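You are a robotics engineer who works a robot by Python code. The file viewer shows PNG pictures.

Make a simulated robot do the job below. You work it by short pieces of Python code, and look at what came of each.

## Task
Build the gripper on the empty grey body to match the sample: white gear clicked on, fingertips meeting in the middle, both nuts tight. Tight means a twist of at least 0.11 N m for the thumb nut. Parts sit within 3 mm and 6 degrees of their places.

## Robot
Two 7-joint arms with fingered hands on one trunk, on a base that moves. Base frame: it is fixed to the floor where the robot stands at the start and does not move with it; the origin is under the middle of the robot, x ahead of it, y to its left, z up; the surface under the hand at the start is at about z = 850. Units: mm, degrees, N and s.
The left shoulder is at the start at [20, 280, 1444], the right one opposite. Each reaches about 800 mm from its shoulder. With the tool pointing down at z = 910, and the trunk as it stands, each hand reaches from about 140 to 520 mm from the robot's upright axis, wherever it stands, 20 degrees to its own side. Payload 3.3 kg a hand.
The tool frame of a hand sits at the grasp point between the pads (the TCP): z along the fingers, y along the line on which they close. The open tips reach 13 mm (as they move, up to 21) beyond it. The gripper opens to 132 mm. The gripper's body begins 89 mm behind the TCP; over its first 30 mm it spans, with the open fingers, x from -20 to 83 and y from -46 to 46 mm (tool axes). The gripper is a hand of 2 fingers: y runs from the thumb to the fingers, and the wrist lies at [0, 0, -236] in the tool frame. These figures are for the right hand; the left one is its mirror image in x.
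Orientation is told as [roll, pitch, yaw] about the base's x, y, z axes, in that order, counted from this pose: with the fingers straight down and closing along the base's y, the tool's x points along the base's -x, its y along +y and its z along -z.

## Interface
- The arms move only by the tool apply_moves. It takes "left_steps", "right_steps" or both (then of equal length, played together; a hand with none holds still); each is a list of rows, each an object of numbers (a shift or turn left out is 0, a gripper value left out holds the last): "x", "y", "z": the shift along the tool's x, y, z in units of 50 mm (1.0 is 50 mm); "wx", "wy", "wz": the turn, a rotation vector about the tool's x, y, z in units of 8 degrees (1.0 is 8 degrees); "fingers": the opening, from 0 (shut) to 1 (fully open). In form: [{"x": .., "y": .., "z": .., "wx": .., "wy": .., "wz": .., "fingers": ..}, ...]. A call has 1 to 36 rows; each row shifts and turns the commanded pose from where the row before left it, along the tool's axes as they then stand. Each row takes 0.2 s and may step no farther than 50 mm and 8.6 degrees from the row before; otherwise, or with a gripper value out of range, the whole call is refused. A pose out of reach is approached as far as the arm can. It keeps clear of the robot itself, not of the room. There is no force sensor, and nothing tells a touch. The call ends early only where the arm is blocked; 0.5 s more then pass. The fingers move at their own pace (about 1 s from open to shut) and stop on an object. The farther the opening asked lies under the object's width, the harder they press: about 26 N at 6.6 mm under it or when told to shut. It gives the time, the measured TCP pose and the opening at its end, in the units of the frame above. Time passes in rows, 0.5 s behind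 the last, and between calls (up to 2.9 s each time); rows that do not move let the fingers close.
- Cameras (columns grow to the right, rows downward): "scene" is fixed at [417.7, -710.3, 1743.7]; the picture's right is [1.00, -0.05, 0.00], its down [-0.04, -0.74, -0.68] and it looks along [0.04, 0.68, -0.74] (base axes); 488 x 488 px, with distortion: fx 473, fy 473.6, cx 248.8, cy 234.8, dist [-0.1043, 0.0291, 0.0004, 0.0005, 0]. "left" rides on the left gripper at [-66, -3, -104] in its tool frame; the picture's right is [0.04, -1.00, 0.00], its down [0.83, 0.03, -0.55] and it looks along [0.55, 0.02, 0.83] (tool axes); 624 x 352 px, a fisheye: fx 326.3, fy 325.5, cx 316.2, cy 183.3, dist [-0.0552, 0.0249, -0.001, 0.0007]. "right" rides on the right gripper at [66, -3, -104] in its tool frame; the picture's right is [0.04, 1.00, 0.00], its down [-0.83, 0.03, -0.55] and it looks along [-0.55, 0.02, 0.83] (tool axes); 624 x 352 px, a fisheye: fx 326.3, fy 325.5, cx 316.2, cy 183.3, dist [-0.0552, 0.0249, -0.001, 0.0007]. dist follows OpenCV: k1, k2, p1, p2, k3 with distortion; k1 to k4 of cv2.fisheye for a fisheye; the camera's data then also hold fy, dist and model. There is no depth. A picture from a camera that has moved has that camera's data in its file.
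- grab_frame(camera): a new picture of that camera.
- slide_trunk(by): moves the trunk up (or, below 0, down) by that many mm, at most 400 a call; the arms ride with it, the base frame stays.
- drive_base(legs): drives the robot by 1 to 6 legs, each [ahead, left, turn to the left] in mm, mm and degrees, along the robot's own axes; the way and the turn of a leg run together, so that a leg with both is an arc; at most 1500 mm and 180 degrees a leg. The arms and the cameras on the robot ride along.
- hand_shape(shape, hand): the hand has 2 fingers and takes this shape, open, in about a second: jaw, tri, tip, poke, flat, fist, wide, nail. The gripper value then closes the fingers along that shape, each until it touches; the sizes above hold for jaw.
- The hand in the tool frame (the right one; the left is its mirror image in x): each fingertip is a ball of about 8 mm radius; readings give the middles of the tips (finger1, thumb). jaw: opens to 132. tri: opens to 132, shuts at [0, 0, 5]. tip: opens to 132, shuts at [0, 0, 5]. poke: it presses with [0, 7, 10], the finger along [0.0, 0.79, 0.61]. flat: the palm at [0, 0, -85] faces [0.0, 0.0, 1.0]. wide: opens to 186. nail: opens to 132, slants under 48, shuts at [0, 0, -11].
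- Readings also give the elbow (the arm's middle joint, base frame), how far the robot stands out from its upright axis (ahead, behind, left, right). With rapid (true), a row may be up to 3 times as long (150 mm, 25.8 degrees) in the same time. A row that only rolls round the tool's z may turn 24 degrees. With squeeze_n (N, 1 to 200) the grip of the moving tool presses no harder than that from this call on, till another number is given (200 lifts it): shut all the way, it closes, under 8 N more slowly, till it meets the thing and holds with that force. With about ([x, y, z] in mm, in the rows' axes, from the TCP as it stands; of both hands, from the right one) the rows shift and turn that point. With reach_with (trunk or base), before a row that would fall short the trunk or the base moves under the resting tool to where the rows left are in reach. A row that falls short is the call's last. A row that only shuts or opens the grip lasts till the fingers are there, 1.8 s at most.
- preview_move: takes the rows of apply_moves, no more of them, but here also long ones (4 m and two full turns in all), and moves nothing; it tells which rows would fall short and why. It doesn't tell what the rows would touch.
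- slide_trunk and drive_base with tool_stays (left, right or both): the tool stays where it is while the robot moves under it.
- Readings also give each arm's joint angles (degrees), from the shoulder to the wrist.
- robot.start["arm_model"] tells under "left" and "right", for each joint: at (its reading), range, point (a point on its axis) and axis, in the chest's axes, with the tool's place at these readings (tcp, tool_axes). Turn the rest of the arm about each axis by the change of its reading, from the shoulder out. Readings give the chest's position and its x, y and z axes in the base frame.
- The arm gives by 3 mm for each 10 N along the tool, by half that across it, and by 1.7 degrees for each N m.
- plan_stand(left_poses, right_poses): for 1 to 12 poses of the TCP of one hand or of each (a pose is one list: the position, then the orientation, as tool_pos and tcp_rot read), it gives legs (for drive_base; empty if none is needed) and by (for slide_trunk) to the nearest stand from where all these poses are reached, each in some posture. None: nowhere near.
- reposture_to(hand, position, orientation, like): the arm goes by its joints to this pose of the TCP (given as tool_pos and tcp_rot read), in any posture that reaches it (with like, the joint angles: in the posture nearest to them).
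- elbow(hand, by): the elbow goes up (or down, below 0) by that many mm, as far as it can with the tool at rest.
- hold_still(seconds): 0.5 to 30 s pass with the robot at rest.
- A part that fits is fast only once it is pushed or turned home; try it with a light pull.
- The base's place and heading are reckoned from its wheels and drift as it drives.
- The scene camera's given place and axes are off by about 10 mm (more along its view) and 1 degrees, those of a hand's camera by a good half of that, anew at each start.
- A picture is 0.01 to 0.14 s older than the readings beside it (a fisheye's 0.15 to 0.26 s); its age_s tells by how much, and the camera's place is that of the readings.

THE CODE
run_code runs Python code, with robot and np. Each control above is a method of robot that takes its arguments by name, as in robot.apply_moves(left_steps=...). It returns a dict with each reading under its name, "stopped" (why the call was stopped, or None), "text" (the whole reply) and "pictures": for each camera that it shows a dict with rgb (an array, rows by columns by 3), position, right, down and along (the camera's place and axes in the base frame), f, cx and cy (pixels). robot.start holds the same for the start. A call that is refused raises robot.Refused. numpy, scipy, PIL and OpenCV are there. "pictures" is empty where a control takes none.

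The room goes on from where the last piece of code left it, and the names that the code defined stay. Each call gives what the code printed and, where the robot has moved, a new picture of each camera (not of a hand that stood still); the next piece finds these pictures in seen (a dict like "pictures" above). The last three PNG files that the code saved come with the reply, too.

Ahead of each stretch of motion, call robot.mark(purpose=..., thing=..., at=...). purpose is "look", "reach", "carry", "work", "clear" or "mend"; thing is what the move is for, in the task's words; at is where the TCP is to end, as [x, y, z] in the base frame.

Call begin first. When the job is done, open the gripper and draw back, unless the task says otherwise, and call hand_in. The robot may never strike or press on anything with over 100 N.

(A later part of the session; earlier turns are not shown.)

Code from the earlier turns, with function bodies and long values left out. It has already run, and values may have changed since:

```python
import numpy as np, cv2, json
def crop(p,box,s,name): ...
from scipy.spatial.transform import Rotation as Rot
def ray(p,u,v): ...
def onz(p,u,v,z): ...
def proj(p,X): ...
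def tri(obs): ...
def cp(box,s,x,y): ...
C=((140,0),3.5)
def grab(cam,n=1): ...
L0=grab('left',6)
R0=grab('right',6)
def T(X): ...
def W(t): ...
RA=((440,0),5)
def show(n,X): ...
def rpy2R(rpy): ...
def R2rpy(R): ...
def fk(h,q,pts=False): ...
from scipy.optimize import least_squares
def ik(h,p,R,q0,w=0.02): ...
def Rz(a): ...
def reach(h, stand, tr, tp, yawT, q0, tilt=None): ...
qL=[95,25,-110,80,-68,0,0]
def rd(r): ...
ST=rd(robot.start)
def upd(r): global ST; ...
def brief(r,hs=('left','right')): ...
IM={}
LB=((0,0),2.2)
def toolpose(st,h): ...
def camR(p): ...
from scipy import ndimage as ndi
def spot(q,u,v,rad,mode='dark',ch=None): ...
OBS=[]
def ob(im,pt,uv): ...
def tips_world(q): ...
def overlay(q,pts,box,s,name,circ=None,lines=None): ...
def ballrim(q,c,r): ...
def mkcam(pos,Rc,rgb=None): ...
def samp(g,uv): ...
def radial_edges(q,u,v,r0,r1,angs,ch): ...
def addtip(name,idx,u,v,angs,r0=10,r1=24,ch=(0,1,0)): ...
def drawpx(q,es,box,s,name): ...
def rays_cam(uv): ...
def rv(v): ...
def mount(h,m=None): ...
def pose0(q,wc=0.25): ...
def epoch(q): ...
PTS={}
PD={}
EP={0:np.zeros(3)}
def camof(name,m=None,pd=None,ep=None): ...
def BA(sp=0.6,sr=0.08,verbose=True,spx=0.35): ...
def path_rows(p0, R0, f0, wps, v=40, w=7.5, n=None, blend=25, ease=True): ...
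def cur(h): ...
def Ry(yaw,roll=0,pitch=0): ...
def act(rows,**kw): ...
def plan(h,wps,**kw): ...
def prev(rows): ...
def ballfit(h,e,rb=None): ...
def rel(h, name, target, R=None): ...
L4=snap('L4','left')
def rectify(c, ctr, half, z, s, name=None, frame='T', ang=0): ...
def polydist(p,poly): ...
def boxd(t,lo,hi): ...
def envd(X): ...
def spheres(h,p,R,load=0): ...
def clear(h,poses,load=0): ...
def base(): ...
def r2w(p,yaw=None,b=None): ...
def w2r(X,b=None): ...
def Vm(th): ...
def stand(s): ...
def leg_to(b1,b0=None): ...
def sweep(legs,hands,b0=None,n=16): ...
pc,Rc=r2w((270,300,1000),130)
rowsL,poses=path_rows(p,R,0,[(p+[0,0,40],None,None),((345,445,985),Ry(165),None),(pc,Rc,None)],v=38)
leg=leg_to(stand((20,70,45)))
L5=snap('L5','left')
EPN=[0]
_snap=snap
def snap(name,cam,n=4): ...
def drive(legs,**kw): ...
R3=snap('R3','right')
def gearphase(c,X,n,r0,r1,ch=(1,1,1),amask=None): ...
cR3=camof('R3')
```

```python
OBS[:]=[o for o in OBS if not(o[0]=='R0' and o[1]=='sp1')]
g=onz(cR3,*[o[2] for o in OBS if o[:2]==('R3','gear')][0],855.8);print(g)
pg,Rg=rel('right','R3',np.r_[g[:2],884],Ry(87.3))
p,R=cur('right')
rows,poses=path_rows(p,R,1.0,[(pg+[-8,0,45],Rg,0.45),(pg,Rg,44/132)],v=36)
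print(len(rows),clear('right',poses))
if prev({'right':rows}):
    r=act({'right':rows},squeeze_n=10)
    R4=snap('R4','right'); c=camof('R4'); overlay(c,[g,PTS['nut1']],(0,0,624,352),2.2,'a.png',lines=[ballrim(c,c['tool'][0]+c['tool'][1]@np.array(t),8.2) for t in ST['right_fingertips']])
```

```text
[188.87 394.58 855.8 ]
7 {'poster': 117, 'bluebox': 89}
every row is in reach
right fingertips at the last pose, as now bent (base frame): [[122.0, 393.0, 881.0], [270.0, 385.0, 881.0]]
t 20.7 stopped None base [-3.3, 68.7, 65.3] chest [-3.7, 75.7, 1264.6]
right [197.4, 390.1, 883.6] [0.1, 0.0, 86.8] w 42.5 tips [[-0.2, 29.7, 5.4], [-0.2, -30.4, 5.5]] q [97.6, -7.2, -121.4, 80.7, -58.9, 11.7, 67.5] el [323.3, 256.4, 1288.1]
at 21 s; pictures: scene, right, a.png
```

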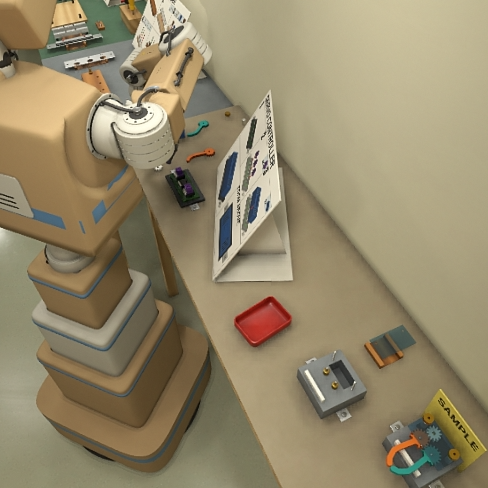

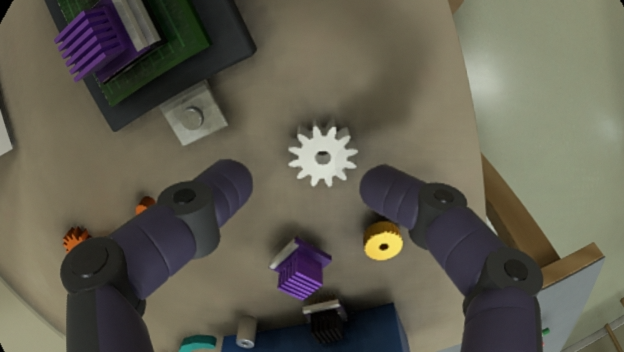

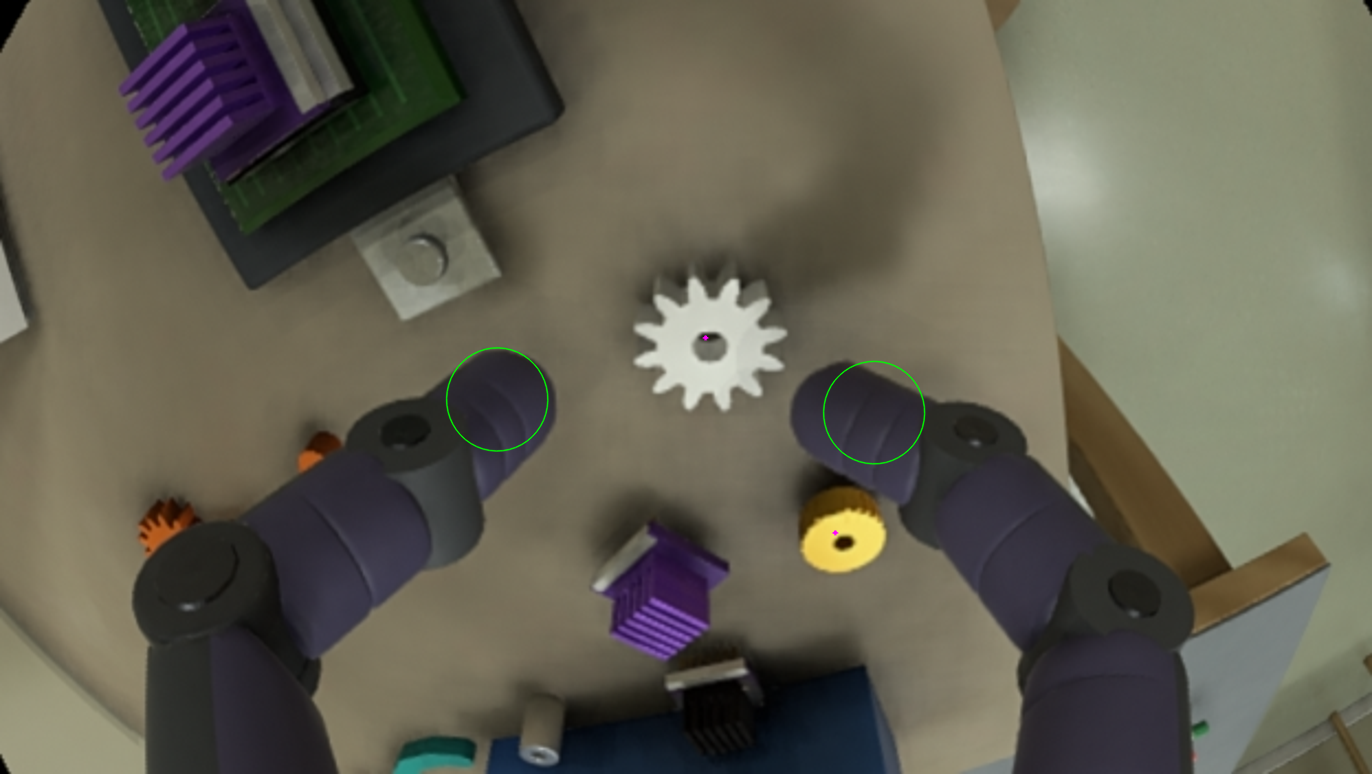

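```python
def holefit(q,u,v,r0,r1,ch=(1,1,1),angs=np.arange(0,360,10)):
    for it in range(2):
        e=radial_edges(q,u,v,r0,r1,angs,ch)
        (u,v),ax,an=cv2.fitEllipse(e.astype(np.float32))
    return (u,v),e
def outline(c,X,rmin,rmax,ch,angs=np.arange(0,360,3),sign=-1):
    # edge points on the plane of X along rays from X
    g=c['rgb']@np.array(ch,float);rs=np.arange(rmin,rmax,0.05);out=[]
    for a in np.radians(angs):
        Pw=np.array(X)+np.outer(rs,[np.cos(a),np.sin(a),0]);d=sign*np.gradient(ndi.gaussian_filter1d(samp(g,proj(c,Pw)),4));out.append(Pw[np.argmax(d)])
    return np.array(out)
uv,e=holefit(R4,*cp(*LB,710,347),4,11);print(uv);ob('R4','gear',uv)
uv2,e2_=holefit(R4,*cp(*LB,844,542),2,8,ch=(1,0,0));ob('R4','nut1',uv2)
uv3=spot(R4,*cp(*LB,541,754),3.5);ob('R4','sp1',uv3)
OBS[:]=[o for o in OBS if not(o[0]=='R3' and o[1]=='gear')]
uv4,e4_=holefit(R3,*cp(*LB,519,223),1.5,6);ob('R3','gear',uv4);print(uv4)
a=drawpx(R4,[e,uv,e2_,uv2],(270,110,420,270),6,'a.png');drawpx(R3,[e4_,uv4],(210,75,310,155),9,'b.png')
BA()
```

```text
(322.4855651855469, 157.34718322753906)
(235.3994903564453, 101.5548324584961)
cost 11.1 rb 8.22 L [-1.85  1.2  -2.54 -0.04  0.23  0.47] [0.36 0.48 0.43 0.11 0.14 0.09] 
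R [-4.77  1.11 16.8   0.22  0.32  0.14] [0.32 0.38 0.43 0.14 0.11 0.09]
L0 {'orange': [-0.2, 0.1], 'teal': [0.0, -0.0], 'nut2': [0.1, -0.1], 'gear': [-0.0, 0.1], 'nut1': [0.1, 0.1], 'sp1': [0.1, -0.1]} [-0.23 -0.03  0.01 -0.01  0.03 -0.02]
L1 {'orange': [-0.0, -0.2], 'teal': [0.0, -0.1], 'nut2': [-0.0, 0.0], 'shaft': [-0.1, -0.0], 'sp2': [-0.0, 0.0]} [-0.51 -0.6  -0.02 -0.05  0.04 -0.  ]
L2 {'orange': [-0.1, 0.2], 'teal': [-0.0, 0.0], 'nut2': [0.1, -0.0], 'shaft': [0.1, -0.0], 'sp2': [0.0, -0.0]} [ 0.44  0.47  0.02  0.01 -0.01  0.03]
L3 {'shaft': [0.0, -0.0], 'nut2': [0.1, 0.1], 'sp2': [-0.1, 0.0]} [ 0.32  0.43  0.32  0.03 -0.   -0.03]
L4 {'shaft': [-0.0, 0.0], 'nut2': [-0.0, -0.1], 'sp2': [0.0, 0.0]} [-0.08 -0.36  0.08 -0.    0.    0.02]
R0 {'orange': [0.2, -0.0], 'shaft': [0.0, 0.1], 'sp2': [-0.0, -0.1], 'teal': [-0.2, 0.0]} [ 0.05  0.07  0.02 -0.   -0.01 -0.01]
R3 {'nut1': [0.1, 0.1], 'sp1': [-0.2, 0.2], 'orange': [-0.0, -0.2], 'teal': [0.1, 0.1], 'nut2': [-0.0, -0.2], 'gear': [0.0, -0.0]} [ 0.13  0.17  0.19  0.01  0.   -0.02]
R4 {'gear': [-0.0, -0.0], 'nut1': [-0.0, -0.0], 'sp1': [0.2, -0.1]} [-0.13 -0.16 -0.69 -0.02  0.    0.03]
tip0 [-0.03  0.09] 
tip1 [0.   0.12] 
tip2 [0.06 0.16] 
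tip3 [0.02 0.09] 
gear [191.43 395.41 858.48] [0.76 0.74 1.26]
nut1 [162.47 440.85 862.51] [0.78 0.78 1.07]
nut2 [405.47 665.07 861.67] [0.59 0.8  0.99]
orange [344.05 461.   858.14] [0.4  0.41 0.89]
shaft [424.17 476.   898.07] [0.58 0.37 1.07]
sp1 [240.96 523.84 870.17] [0.57 0.69 0.93]
sp2 [458.48 609.32 869.83] [0.68 0.78 1.05]
teal [324.11 615.16 858.14] [0.49 0.63 0.89]
{1: array([0.24, 3.35, 0.51]), 0: array([0., 0., 0.])}
at 21 s; pictures: a.png, b.png
```

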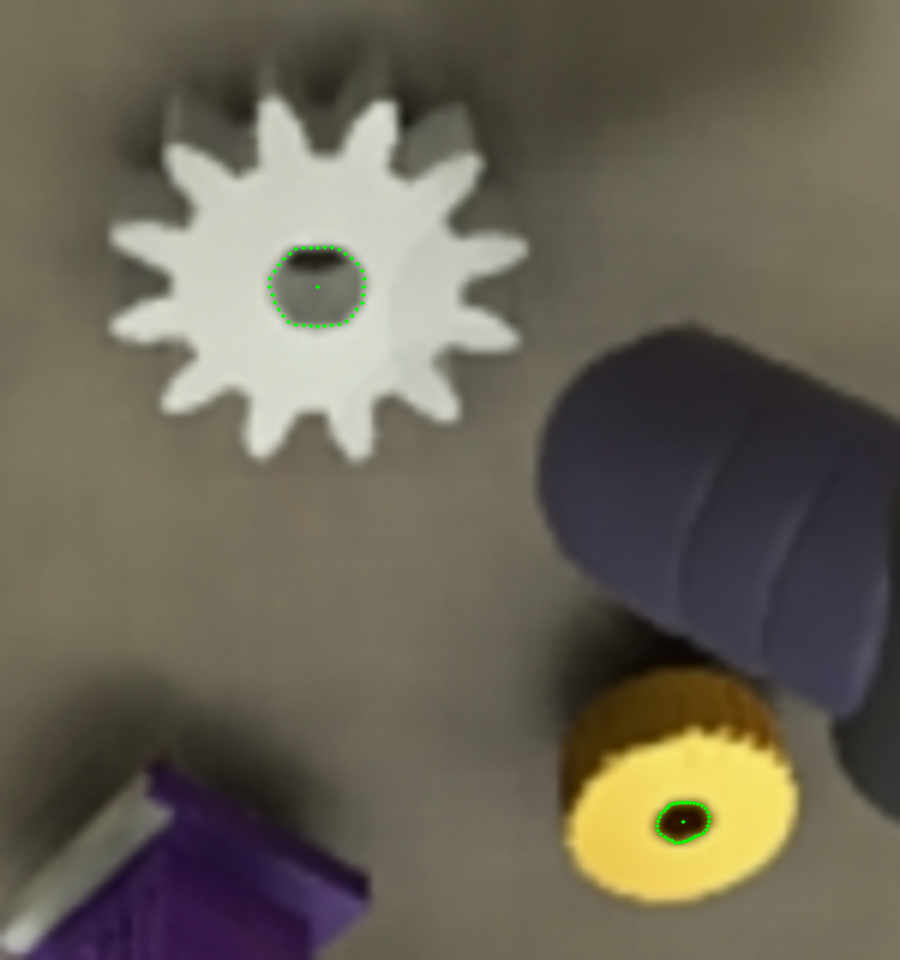

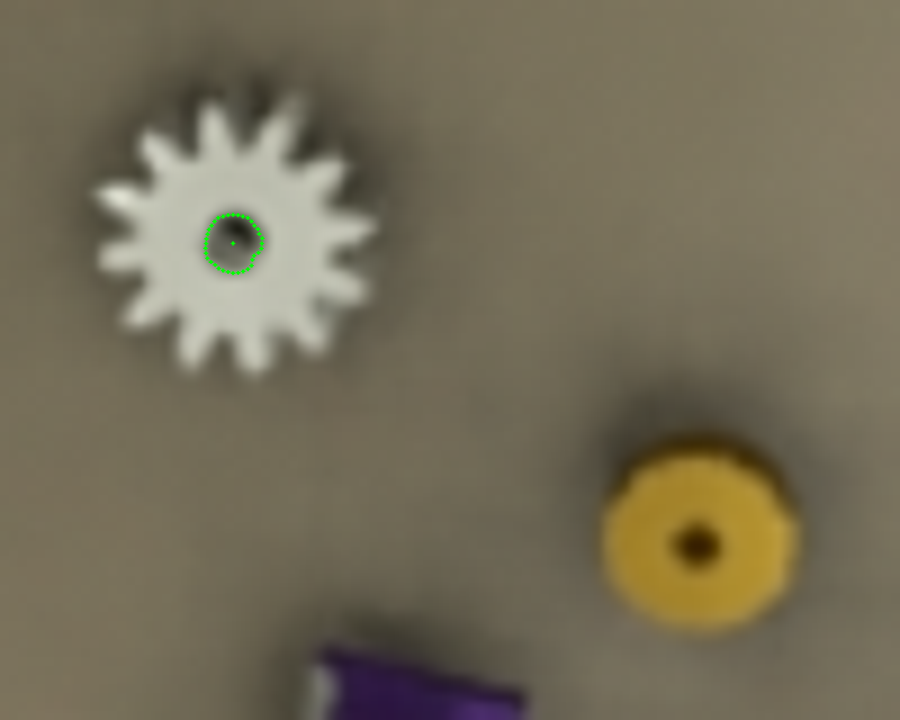

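```python
c=camof('R4');ph=gearphase(c,PTS['gear'],12,11,13);print(ph,c['tool'][0])
o=outline(c,PTS['gear'],8,16,(1,1,1),np.arange(0,360,30)+ph);print(np.linalg.norm(o-PTS['gear'],axis=1))
Rg=Ry(ph+15+60)
pg,Rg=rel('right','R4',np.r_[PTS['gear'][:2],862.8]+Rg@np.array([0,0.8,0]),Rg)
rows=plan('right',[(pg,Rg,40/132)],v=8)+[{'fingers':0.0}]
r=act({'right':rows},squeeze_n=12)
R5=snap('R5','right'); crop(R5,(150,60,490,290),4,'a.png')
```

```text
12.658844282435725 [195.18 395.14 882.99]
[13.85 13.85 13.85 13.7  13.95 13.9  13.9  13.85 13.8  13.65 13.9  13.85]
t 23.5 stopped None base [-3.3, 68.7, 65.3] chest [-4.0, 75.5, 1264.7]
right [189.6, 390.8, 867.5] [0.0, -0.2, 87.2] w 18.4 tips [[0.5, 14.1, 4.1], [0.3, -14.2, 3.0]] q [95.1, -8.7, -122.4, 78.6, -57.9, 10.2, 66.9] el [316.6, 259.9, 1274.5]
at 24 s; pictures: scene, right, a.png
```

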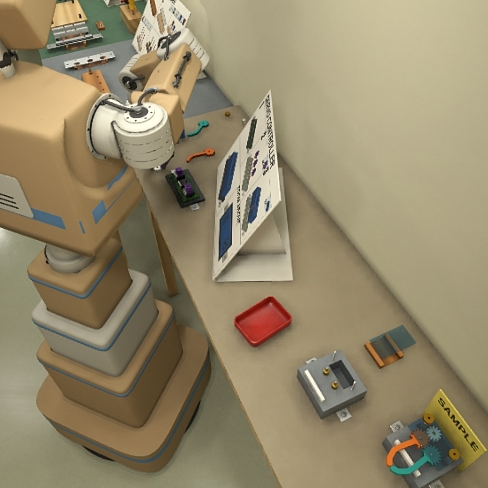

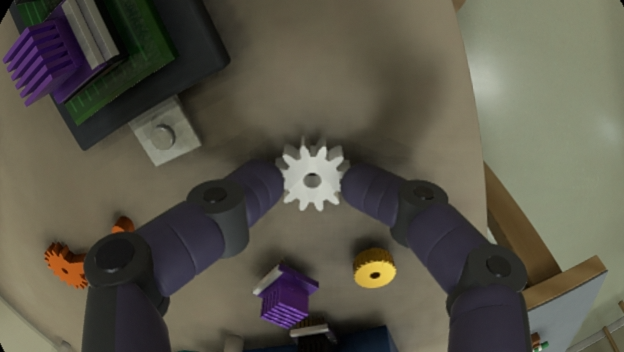

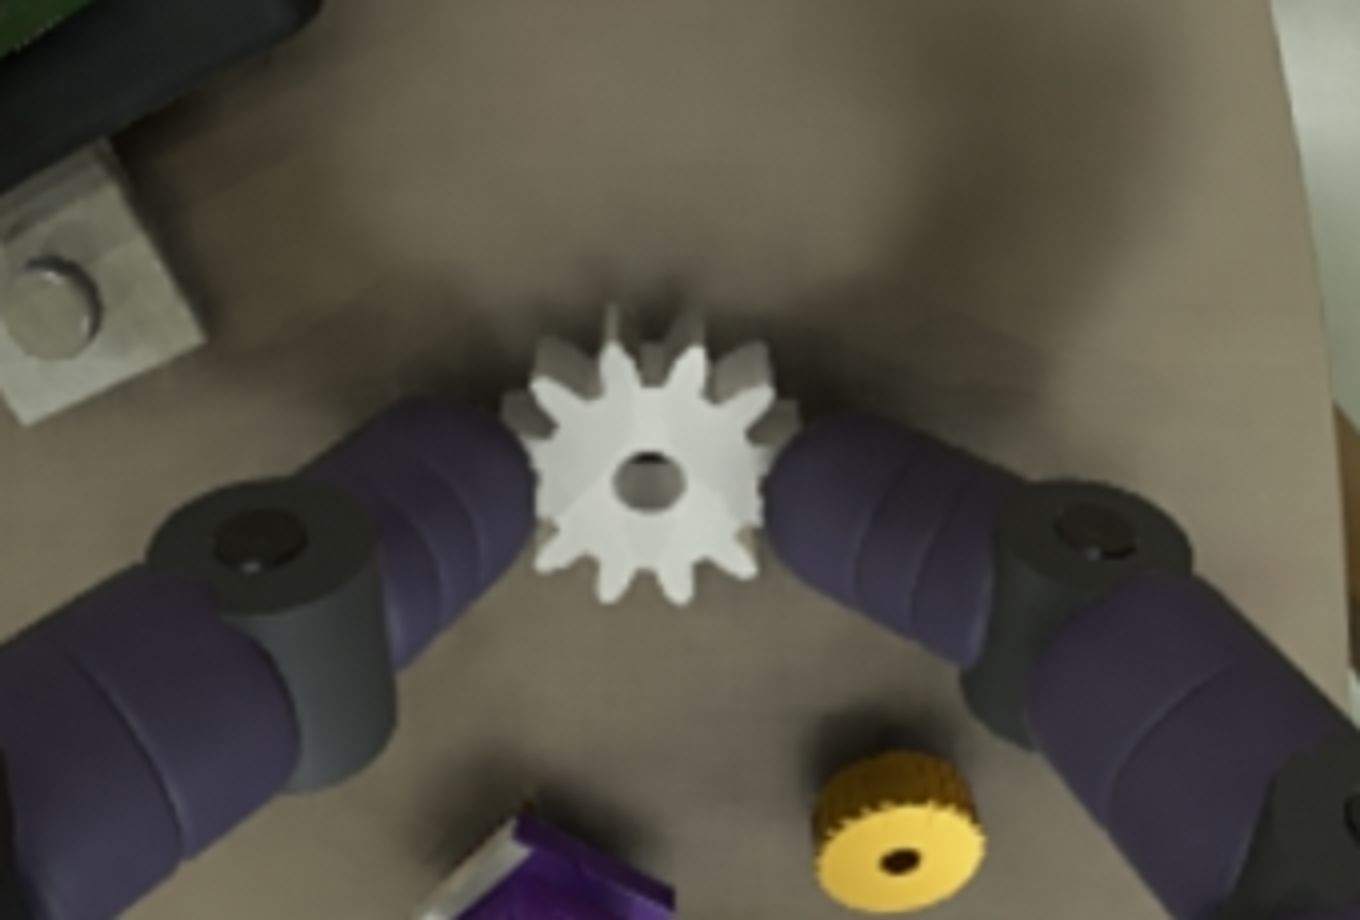

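```python
print(pg, r['text'])
uv,e=holefit(R5,*cp((150,60),4,649,482),4,12);uv2,e2_=holefit(R5,*cp((150,60),4,900,861),2,8,ch=(1,0,0))
ob('R5','nut1',uv2)
# screw head on the tab
for nm,u,v in (('R4',*cp(*LB,424,259)),('R5',*cp((150,60),4,50,313)),('R3',*cp(*LB,398,236))): ob(nm,'screwA',(u,v))
ob('R5','gear',uv)
BA(verbose=False)
for n in('R4','R5'):
    c=camof(n);print(n,c['tool'][0],R2rpy(c['tool'][1]),PD[n],np.array(IM[n]['st']['right_tool_pos']),IM[n]['position'])
print(PTS['gear'],PTS['nut1'],PTS['screwA'])
c=camof('R5');o=outline(c,PTS['gear'],8,16,(1,1,1),np.array([42.7,72.7,102.7,132.7,222.7,252.7,282.7,312.7]));print(np.linalg.norm(o-PTS['gear'],axis=1))
eA=radial_edges(R5,264,180,10,28,np.arange(-110,40,10),(1,1,0));eB=radial_edges(R5,362,184,10,28,np.arange(-230,-80,10),(1,1,0))
print(ballfit('right',eA),ballfit('right',eB),ballfit('right',eA,8.6),ballfit('right',eB,8.0))
eC=radial_edges(R4,230,182,12,30,np.arange(-110,40,10),(1,1,-1));eD=radial_edges(R4,383,187,12,30,np.arange(-230,-80,10),(1,1,-1))
print(ballfit('right',eC,8.6),ballfit('right',eD,8.0))
p,R=c['tool']
overlay(c,[],(190,110,450,260),5,'a.png',lines=[ballrim(c,p+R@np.array(t),8.2) for t in ST['right_fingertips']])
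```

```text
[192.85 390.47 863.41] t: 23.5
left_tool_pos: [-164.5, 442.0, 998.2]
left_tcp_rot: [-0.1, 0.0, -165.0]
left_grip_width: 22.7
left_shape: jaw
left_fingertips: [[0.4, 19.1, 5.1], [-0.5, -19.8, 4.0]]
left_joint angles: [120.3, 49.8, -116.3, 140.5, -74.0, 9.2, 37.7]
left_elbow: [-359.8, 462.7, 1355.7]
right_tool_pos: [189.6, 390.8, 867.5]
right_tcp_rot: [0.0, -0.2, 87.2]
right_grip_width: 18.4
right_shape: jaw
right_fingertips: [[0.5, 14.1, 4.1], [0.3, -14.2, 3.0]]
right_joint angles: [95.1, -8.7, -122.4, 78.6, -57.9, 10.2, 66.9]
right_elbow: [316.6, 259.9, 1274.5]
right joints allow a turn about the tool's z of: [120.0, -90.0]
trunk travel left (down, up): [-544.0, 217.0]
robot x, y, heading: [-3.3, 68.7, 65.3]
stands out: [413.0, 297.0, 558.0, 337.0]
chest position: [-4.0, 75.5, 1264.7]
chest axes: [[0.4215, 0.9067, -0.0144], [-0.9068, 0.4216, -0.0017], [0.0045, 0.0137, 0.9999]]
cost 47.2 rb 8.21 L [-1.88  1.26 -2.56 -0.05  0.25  0.47] [0.37 0.48 0.43 0.11 0.14 0.09] 
R [-4.91  1.   16.75  0.29  0.35  0.18] [0.31 0.38 0.43 0.14 0.11 0.09]
R4 [195.71 396.44 883.47] [ 0.08  0.06 87.38] [-1.22  0.25 -0.22 -0.01 -0.    0.01] [197.4 390.1 883.6] [198.9 324.5 988. ]
R5 [190.12 396.2  866.6 ] [ 0.04 -0.2  87.84] [ 1.14 -0.23 -0.88  0.    0.02  0.02] [189.6 390.8 867.5] [190.9 323.1 971.2]
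[191.72 395.72 860.08] [163.57 440.82 864.4 ] [241.01 377.21 861.66]
[12.15 12.35 12.5  14.15 14.95 12.75 12.7  12.85]
(array([-20.3 ,   4.02,  10.54]), np.float64(0.9514135304010393)) (array([17.64,  4.93,  8.44]), np.float64(0.5771303761374403)) (array([-18.6 ,   7.01,   8.  ]), np.float64(0.8849900407782303)) (array([17.15,  5.2 ,  8.  ]), np.float64(0.5929873607453883))
(array([-29.17,   3.53,   8.  ]), np.float64(0.10702044657466932)) (array([23.86,  4.02,  8.  ]), np.float64(0.11015414551027711))
at 24 s; pictures: a.png
```

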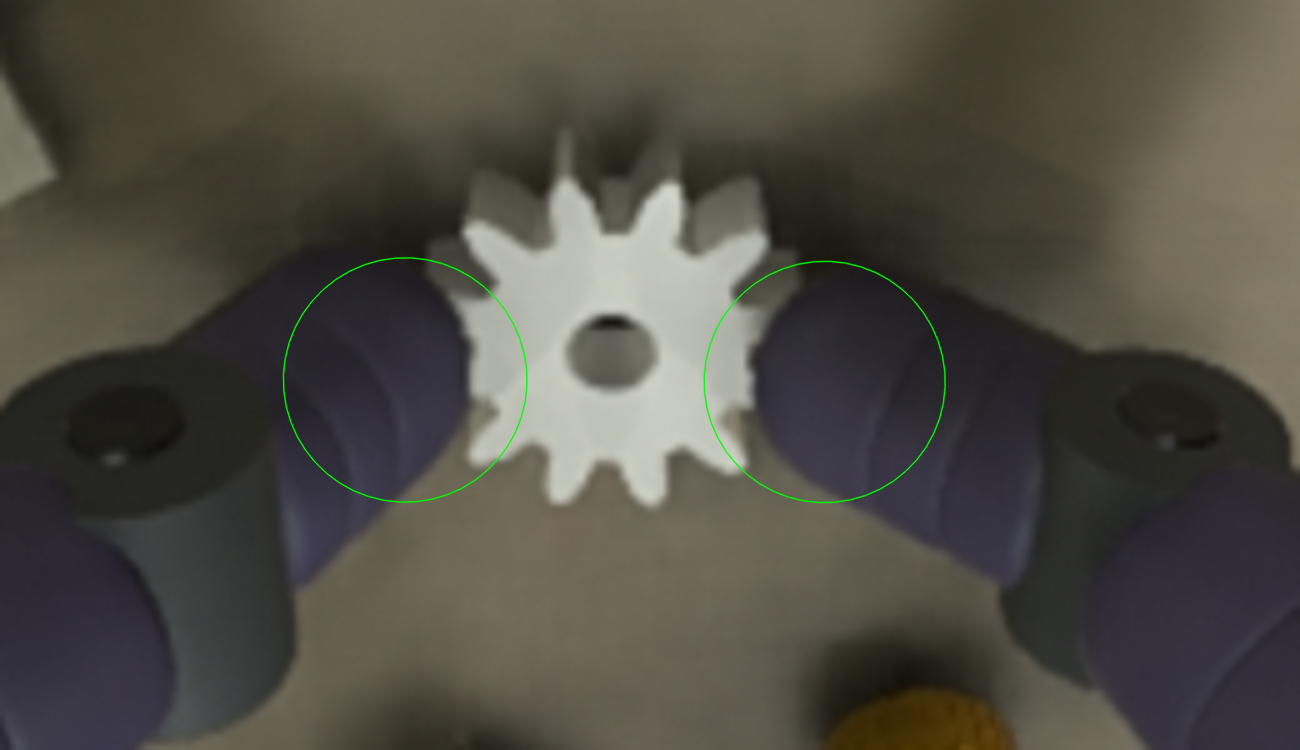

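```python
OBS[:]=[o for o in OBS if o[1]!='screwA' and not(o[0]=='R5' and o[1]=='gear')]
BA(verbose=False)
c=camof('R5');print(c['tool'][0],onz(c,*uv,PTS['gear'][2]),PTS['gear'])
robot.mark(purpose='carry',thing='white gear',at=[190,391,885])
r=act({'right':[{'z':-0.08},{'z':-0.12},{'z':-0.14},{'z':-0.1}]})
R6=snap('R6','right'); crop(R6,(150,60,490,290),4,'a.png')
```

```text
cost 15.1 rb 8.22 L [-1.89  1.27 -2.57 -0.06  0.26  0.47] [0.37 0.48 0.43 0.11 0.14 0.09] 
R [-4.81  0.96 16.82  0.23  0.37  0.15] [0.32 0.38 0.43 0.14 0.11 0.09]
[189.41 395.35 866.64] [189.76 394.82 859.82] [191.89 395.58 859.82]
t 24.8 stopped None base [-3.3, 68.7, 65.3] chest [-3.8, 75.8, 1264.6]
right [190.0, 390.0, 888.7] [0.0, -0.2, 87.2] w 16.6 tips [[-0.2, 12.7, 3.9], [0.2, -14.5, 3.7]] q [97.9, -7.8, -120.3, 81.0, -59.9, 11.4, 67.8] el [319.3, 256.0, 1284.1]
at 25 s; pictures: scene, right, a.png
```

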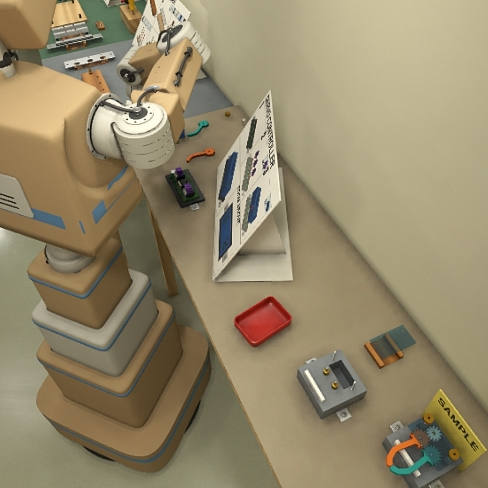

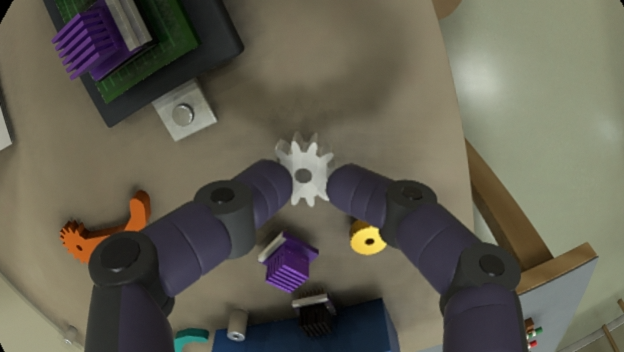

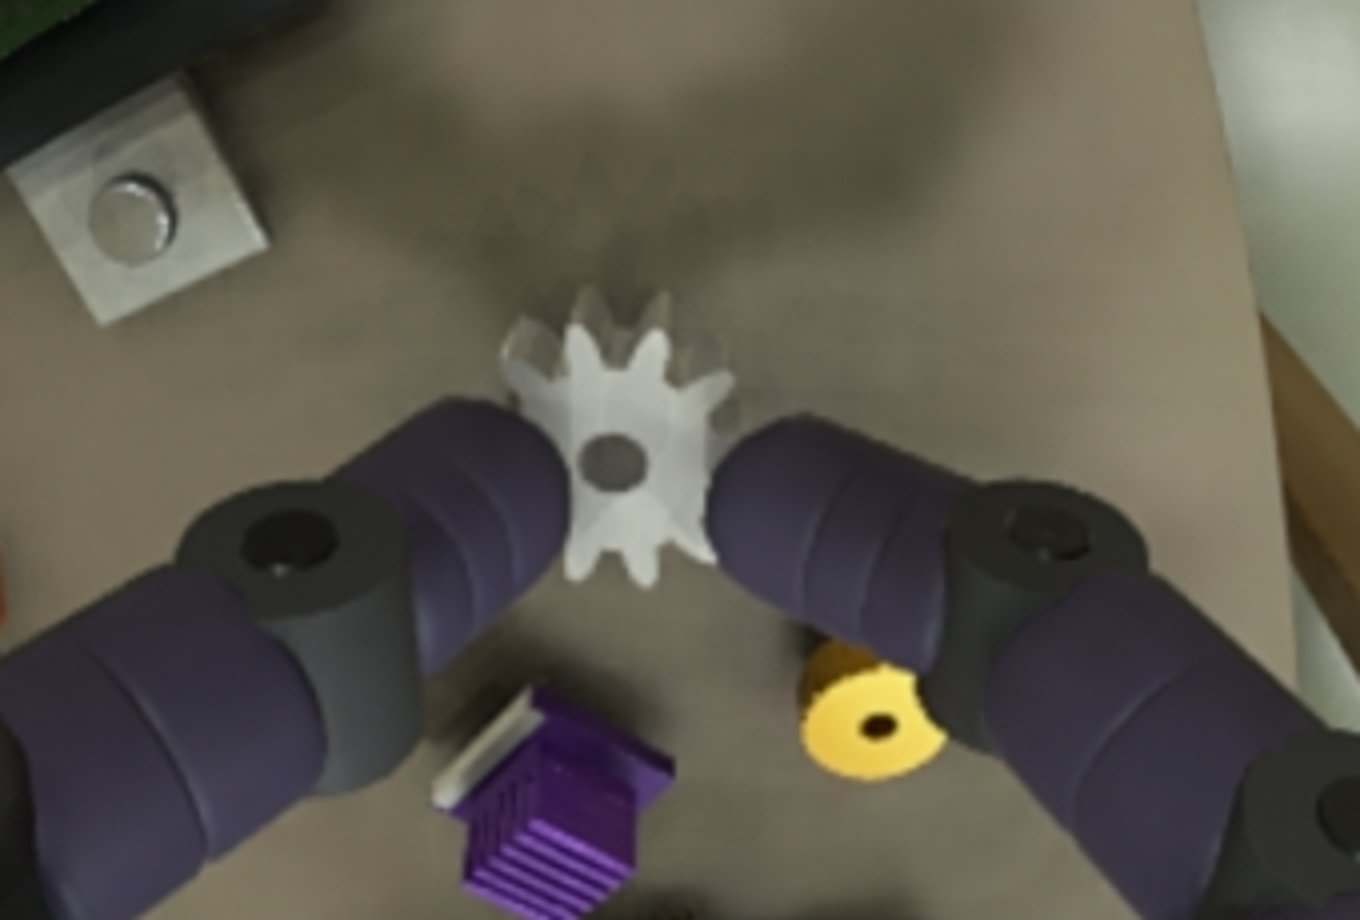

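```python
def toolcam(name):
    q=IM[name];t,Rc=mount(q['cam']);return mkcam(t,Rc,q['rgb'])
def contour_model(c,X,half,s,score,thr,step=0.8):
    # outline (in mm about X, world axes) of the region where score(rgb)>thr on the plane of X
    im=rectify(c,X,(half,half),X[2],s,frame='W').astype(float);m=(score(im)>thr).astype(np.uint8)
    cs,hi=cv2.findContours(m,cv2.RETR_CCOMP,cv2.CHAIN_APPROX_NONE);out=[]
    for k in cs:
        k=k[:,0].astype(float)
        if len(k)<30: continue
        k=ndi.gaussian_filter1d(k,2,axis=0,mode='wrap');out.append(np.c_[half-(k[:,1]+.5)/s,half-(k[:,0]+.5)/s])
    return out,m
# gear profile: radius against angle from a tooth's middle
c=camof('R4');G=onz(c,*[o[2] for o in OBS if o[:2]==('R4','gear')][0],858.5)
cs,m=contour_model(c,G,17,20,lambda im:im.mean(2),160)
k=max(cs,key=len);rr=np.hypot(*k.T);aa=(np.degrees(np.arctan2(k[:,1],k[:,0]))-ph+15)%30-15
for r_ in np.arange(9.5,14.1,0.5):
    s_=(abs(rr-r_)<0.15);print(r_,np.round(np.mean(np.abs(np.radians(aa[s_]))*r_),2) if s_.any() else None,end='; ')
print('hole',np.hypot(*min(cs,key=len).T).mean(),rr.min(),rr.max())
crop(R6,(265,120,345,220),10,'a.png');crop(R5,(265,120,365,220),10,'b.png')
```

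```text
9.5 2.0; 10.0 1.51; 10.5 1.41; 11.0 1.36; 11.5 1.31; 12.0 1.22; 12.5 1.02; 13.0 0.81; 13.5 0.51; 14.0 0.15; hole 3.170506634409999 9.280999053410513 13.942694454372226
at 25 s; pictures: a.png, b.png
```

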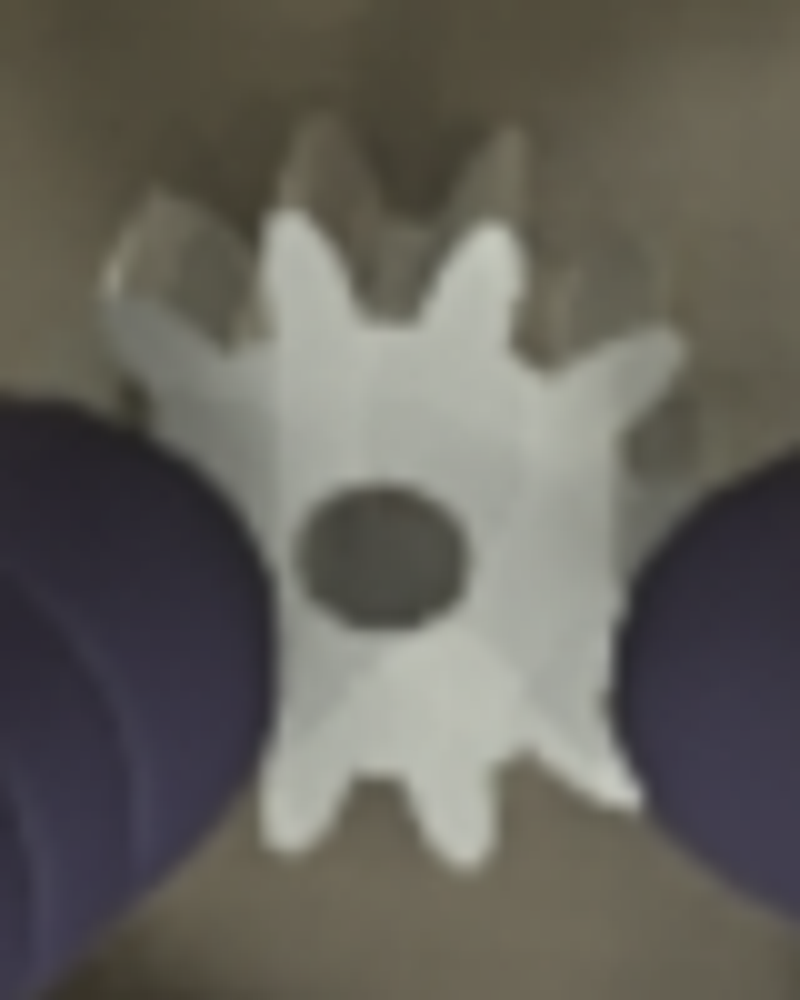

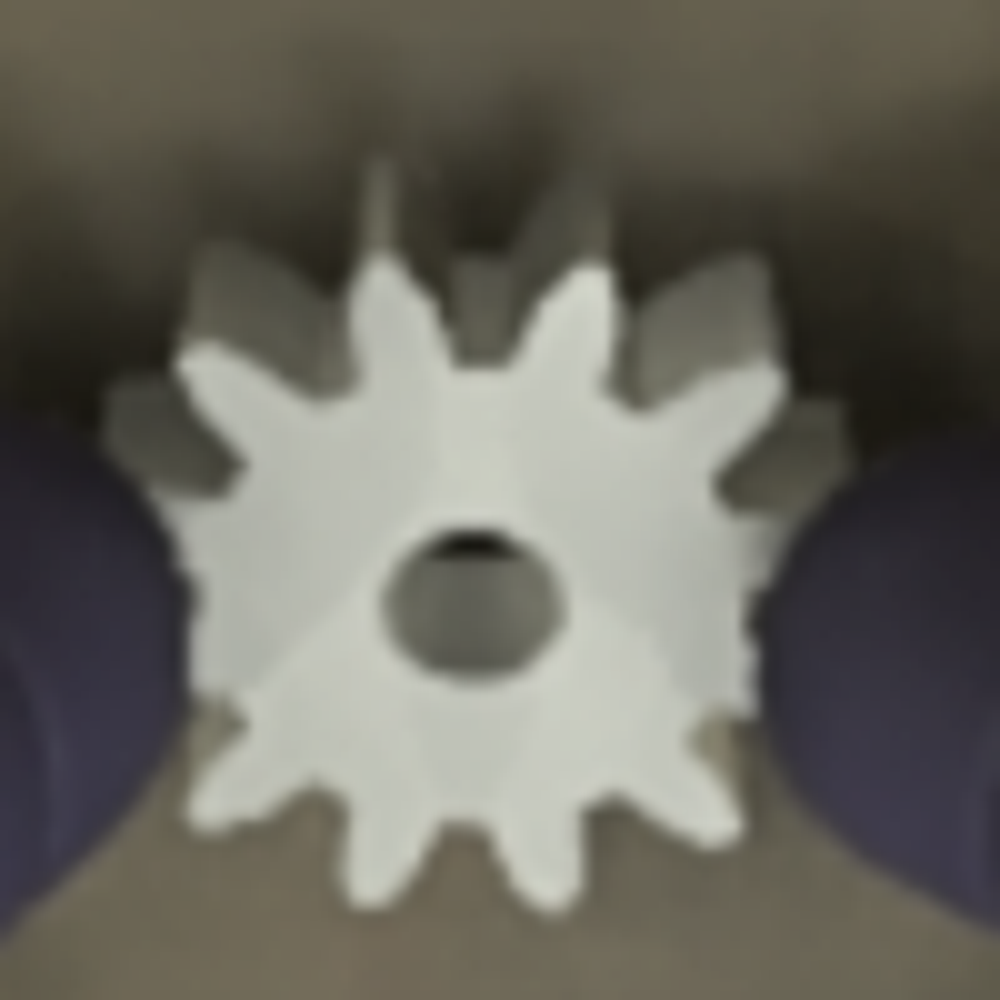

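```python
def gear_model(n=12,prof=((10.2,1.47),(11,1.36),(11.7,1.28),(12.4,1.06),(13.1,0.76),(13.6,0.45)),rt=13.9,rroot=9.5,rh=3.17,phase=0,skip=()):
    Pm=[];Nm=[]
    for i in range(n):
        if i in skip: continue
        Rm=Rz(phase+i*360/n)
        for j,(r_,w_) in enumerate(prof):
            for sg in(1,-1):
                sl=0.15 if j<3 else 0.45
                Pm.append(Rm@[np.sqrt(r_**2-w_**2),sg*w_,0]);Nm.append(Rm@np.array([sl,sg,0])/np.hypot(sl,1))
        Pm.append(Rm@[rt,0,0]);Nm.append(Rm@[1,0,0])
        Rm=Rz(phase+(i+.5)*360/n);Pm.append(Rm@[rroot,0,0]);Nm.append(Rm@[1,0,0])
    for a in range(0,360,15): Pm.append(Rz(a)@[rh,0,0]);Nm.append(-Rz(a)@[1,0,0])
    return np.array(Pm),np.array(Nm)
def edgefit(c,Pm,Nm,t0,R0_,ch=(1,1,1),sign=-1,free=(1,1,1,1,1,1),rng=(4,3,2,1.5,1.5),ming=10,mask=None,bias=True,prior=None,sig=0.6):
    # fit the pose of model points Pm (outward normals Nm) to the edges of a picture
    g=ndi.gaussian_filter(c['rgb']@np.array(ch,float)/np.abs(ch).sum(),sig);t=np.array(t0,float);R=R0_.copy();free=np.array(free,bool);b=0
    for rg in rng:
        X=Pm@R.T+t;uv=proj(c,X)
        tg=np.cross(Nm,[0,0,1.]);tg=tg@R.T;tu=proj(c,X+0.2*tg)-uv;nu=np.c_[tu[:,1],-tu[:,0]];nu/=np.linalg.norm(nu,axis=1)[:,None]
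        nu*=np.sign(((proj(c,X+0.2*Nm@R.T)-uv)*nu).sum(1))[:,None]
        s=np.arange(-rg,rg+.01,0.1);pr=samp(g,uv[:,None]+s[None,:,None]*nu[:,None]);d=np.gradient(ndi.gaussian_filter1d(pr,3,axis=1,mode='nearest'),0.1,axis=1)
        d=np.abs(d) if sign==0 else sign*d
        i=d.argmax(1);ok=(d.max(1)>ming)&(i>1)&(i<len(s)-2);e=uv+s[i][:,None]*nu
        if mask is not None: ok&=mask(e)
        def f(x):
            y=np.zeros(6);y[free]=x[:-1]
            r_=((proj(c,Pm[ok]@(rv(y[3:])@R).T+t+y[:3])-e[ok])*nu[ok]).sum(1)+x[-1]
            return np.r_[r_,x[-1]*(0.5 if bias else 50)]
        so=least_squares(f,np.zeros(free.sum()+1),loss='cauchy',f_scale=0.35)
        y=np.zeros(6);y[free]=so.x[:-1];t=t+y[:3];R=rv(y[3:])@R
    rms=np.sqrt(np.mean(np.minimum(so.fun**2,1)));sd=np.zeros(6);sd[free]=(np.sqrt(np.diag(np.linalg.pinv(so.jac.T@so.jac)))*rms)[:-1]
    return dict(t=t,R=R,e=e[ok],n=int(ok.sum()),rms=rms,sd=sd,bias=so.x[-1],uv=proj(c,Pm@R.T+t))
def notfinger(q,d=2):
    im=q['rgb'];m=(im[...,2]>im[...,1]+2)&(im.mean(2)<110);m=ndi.binary_opening(m,iterations=1);m=ndi.binary_dilation(m,iterations=d)
    return lambda e:samp(m.astype(float),e)<0.3
def showfit(q,F,box,s,name):
    im=drawpx(q,[F['uv']],box,s,name);return im
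def pr(n,F,tool=True): print(n,'t',F['t'],'eul',Rot.from_matrix(np.diag([1,-1,-1.])@F['R'] if tool else F['R']).as_euler('xyz',degrees=True),'sd',F['sd'],'n',F['n'],'rms %.2f bias %.2f'%(F['rms'],F['bias']))
GM=gear_model();FL=np.diag([1,-1,-1.])
def tool_ray(name,u,v,z):
    o,d=ray(toolcam(name),u,v);return o+d*(z-o[2])/d[2]
F5=edgefit(toolcam('R5'),*GM,tool_ray('R5',312,180,8),FL@Rz(15),mask=notfinger(R5));pr('R5',F5)
F4=edgefit(toolcam('R4'),*GM,tool_ray('R4',322.5,157.3,24),FL@Rz(15),mask=notfinger(R4));pr('R4',F4)
F6=edgefit(toolcam('R6'),*GM,tool_ray('R6',302.8,175.3,11),FL@Rz(15),mask=notfinger(R6));pr('R6',F6)
showfit(R6,F6,(255,120,355,220),9,'a.png');showfit(R5,F5,(265,120,365,220),9,'b.png');
```

```text
R5 t [-0.02 -0.38  7.61] eul [-0.36 -0.53 15.19] sd [0.19 0.01 0.3  0.34 0.23 0.09] n 145 rms 0.25 bias 0.25
R4 t [-0.58  3.77 25.31] eul [-0.22 -0.01 15.36] sd [0.18 0.02 0.33 0.25 0.24 0.08] n 192 rms 0.22 bias 0.33
R6 t [-0.1  -3.57 10.62] eul [-5.04  1.28 14.99] sd [0.19 0.01 0.3  0.4  0.25 0.08] n 104 rms 0.21 bias 0.27
at 25 s; pictures: a.png, b.png
```

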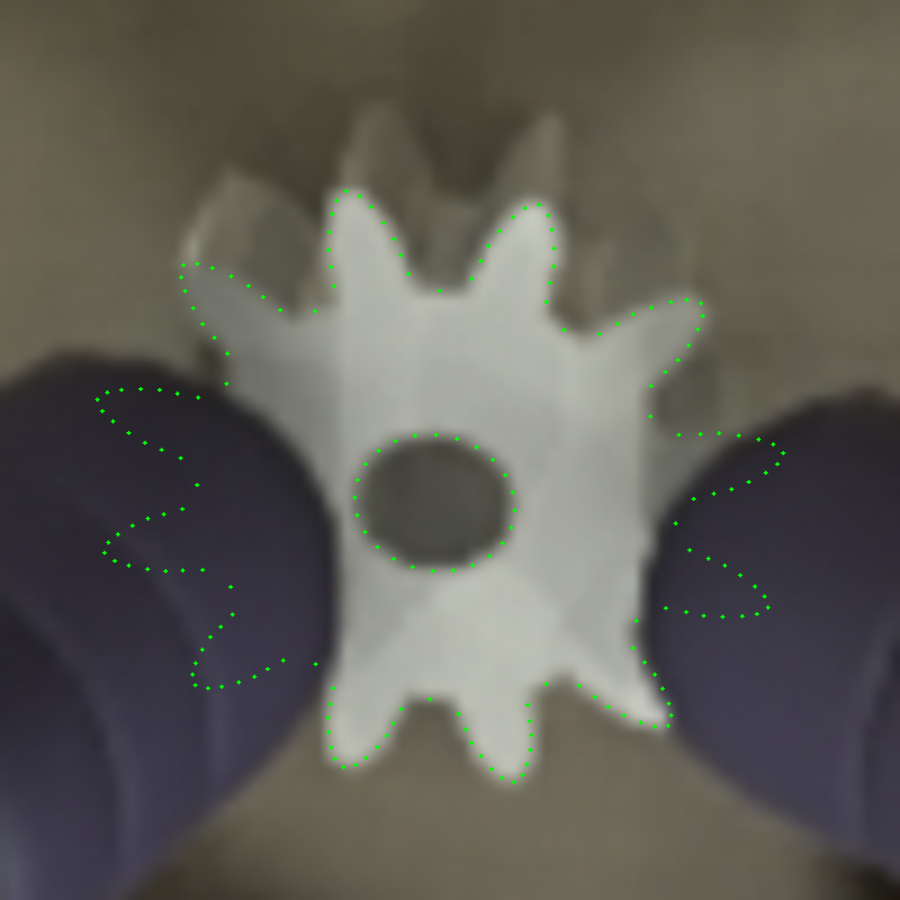

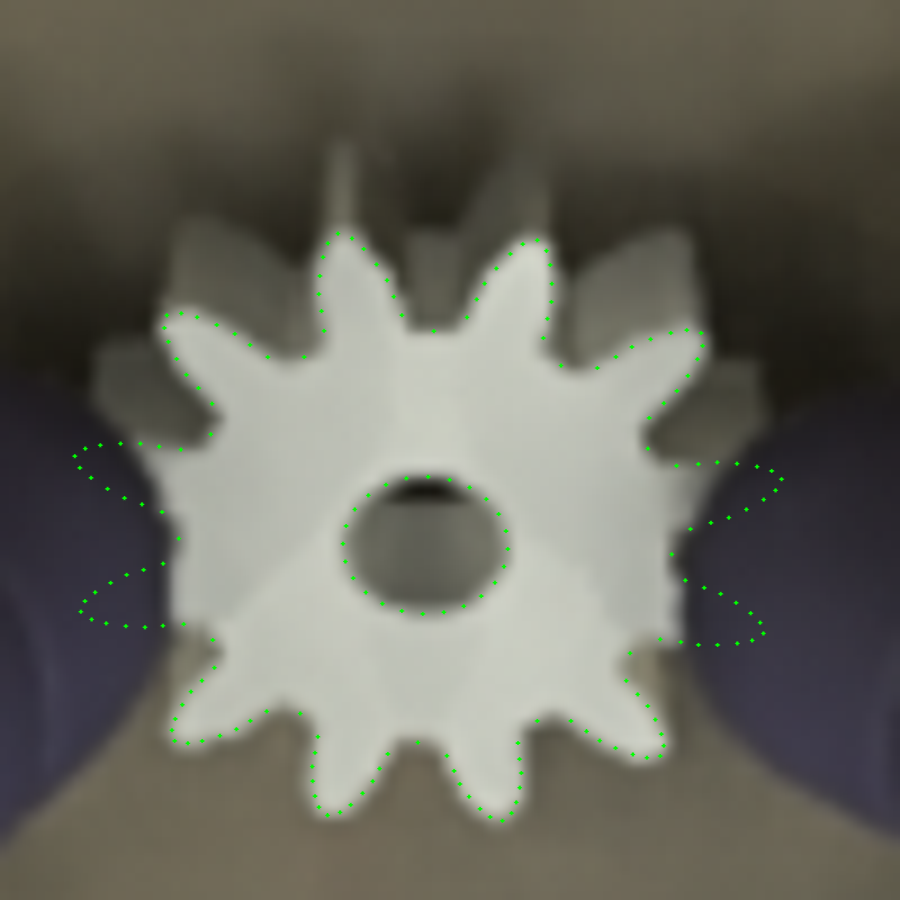

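```python
r=upd(robot.hold_still(seconds=2.0));brief(r,['right'])
R7=snap('R7','right')
F7=edgefit(toolcam('R7'),*GM,F6['t'],F6['R'],mask=notfinger(R7));pr('R7',F7);pr('R6',F6)
def tool_rayx(name,u,v,x):
    o,d=ray(toolcam(name),u,v);return o+d*(x-o[0])/d[0]
for nm,pts in (('R6',[cp((150,60),4,1050,533),cp((150,60),4,289,541),(489,269),(118,258)]),('R4',[cp(*LB,975,431),cp(*LB,405,431),cp(*LB,1135,594),cp(*LB,196,571)]),('R5',[cp((150,60),4,1095,530),cp((150,60),4,260,538)])):
    print(nm,[tool_rayx(nm,*u,10 if i<2 else 12) for i,u in enumerate(pts)])
crop(R7,(200,110,440,260),5.5,'a.png')
```

```text
t 26.8 stopped None base [-3.3, 68.7, 65.3] chest [-3.7, 75.8, 1264.6]
right [190.5, 389.5, 888.4] [0.0, -0.2, 87.2] w 16.6 tips [[-0.2, 12.7, 3.9], [0.2, -14.5, 3.7]] q [97.9, -7.7, -120.3, 81.2, -59.9, 11.3, 67.8] el [319.3, 256.0, 1284.1]
R7 t [-0.45 -3.36 11.22] eul [-4.54  1.28 14.97] sd [0.2  0.01 0.32 0.42 0.29 0.09] n 105 rms 0.22 bias 0.27
R6 t [-0.1  -3.57 10.62] eul [-5.04  1.28 14.99] sd [0.19 0.01 0.3  0.4  0.25 0.08] n 104 rms 0.21 bias 0.27
R6 [array([ 10.  ,  28.34, -12.85]), array([ 10.  , -25.23, -16.76]), array([ 12.  ,  39.21, -45.27]), array([ 12.  , -43.95, -45.5 ])]
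R4 [array([ 10.  ,  38.  , -13.86]), array([ 10.  , -36.34, -17.92]), array([ 12.  ,  46.76, -46.35]), array([ 12.  , -51.96, -47.39])]
R5 [array([ 10.  ,  32.07, -12.3 ]), array([ 10.  , -27.4 , -16.55])]
at 27 s; pictures: scene, a.png
```

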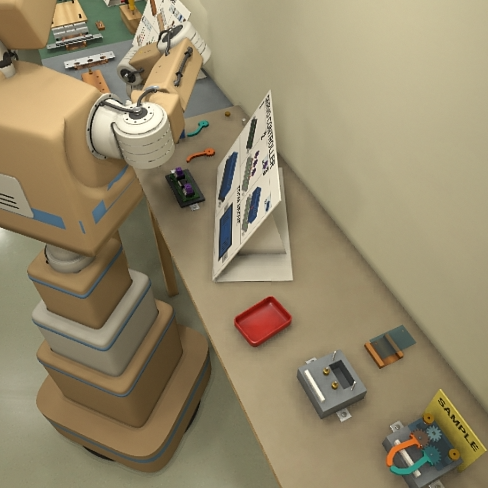

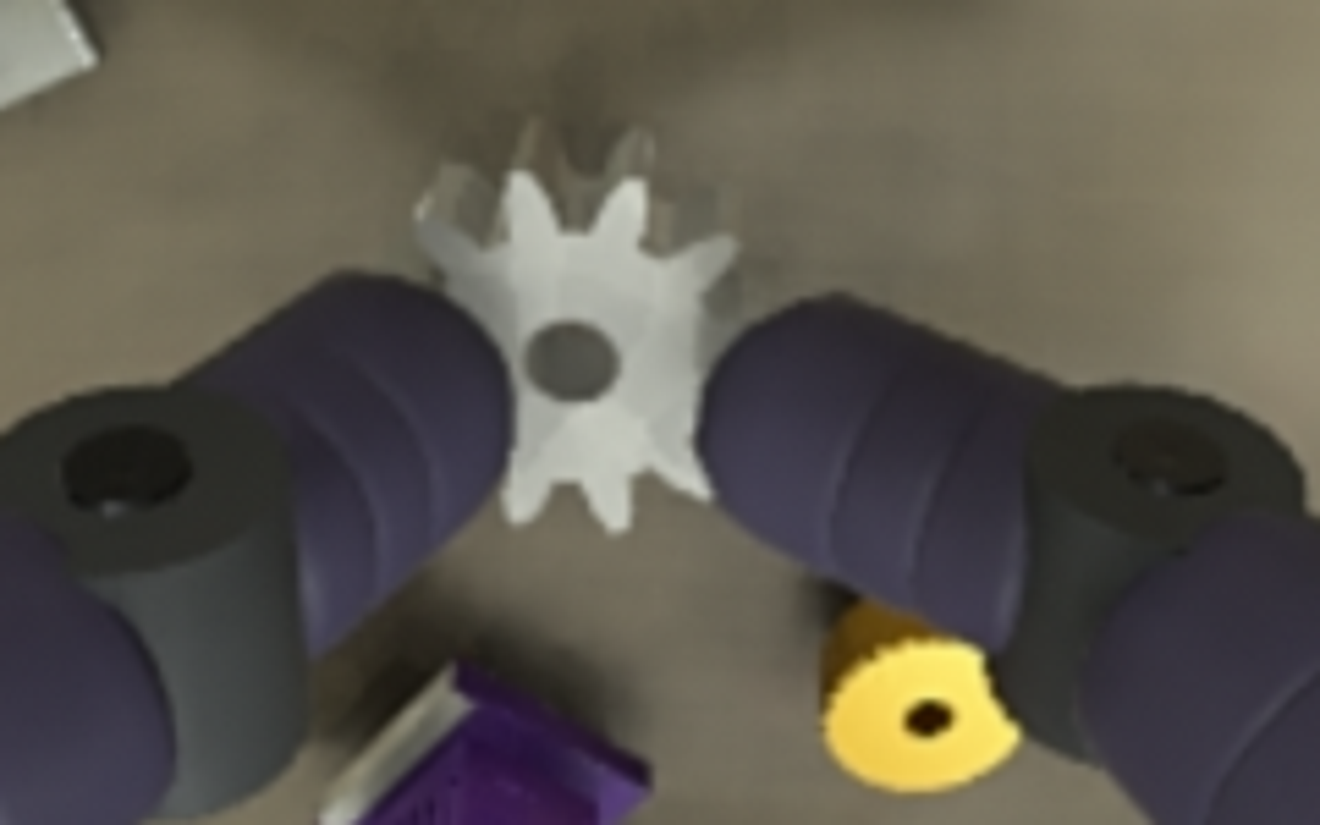

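```python
p,R=cur('right');print(w2r(p))
pcR,RcR=r2w((290,-230,985),15)
rowsR,poses=path_rows(p,R,0,[(p+[0,0,45],None,None),(pcR,RcR,None)],v=34)
print(len(rowsR),clear('right',poses,1));prev({'right':rowsR})
for s in [(20,-440,-25),(30,-430,-30)]:
    leg=leg_to(stand(s));print(s,leg)
    sweep([leg],{'left':(*cur('left'),1),'right':(pcR,RcR,1)})
    print(reach('left',s,-180,(463,-502,930),90,qL))
```

```text
[372.43 -42.02 888.4 ]
10 {'poster': 52, 'bluebox': 70}
every row is in reach
right fingertips at the last pose, as now bent (base frame): [[316.0, 238.0, 980.0], [342.0, 234.0, 981.0]]
(20, -440, -25) [-90.2497703252917, -529.3055855512271, -68.9]
left {'poster': -22}
right {'poster': -36}
axis max Xt 99 legs [164, 100, 166]
(array([  95.,    8., -108.,   76.,  -75.,    9.,    3.]), np.float64(0.0), array([ 426., -308., 1283.]))
(30, -430, -30) [-55.75536436590287, -528.3680535390973, -73.9]
left {'poster': -22}
right {'poster': -41}
axis max Xt 109 legs [158, 108, 166]
(array([  95.,   14., -106.,   85.,  -75.,    6.,   11.]), np.float64(0.0), array([ 459., -306., 1283.]))
at 27 s; pictures: scene
```

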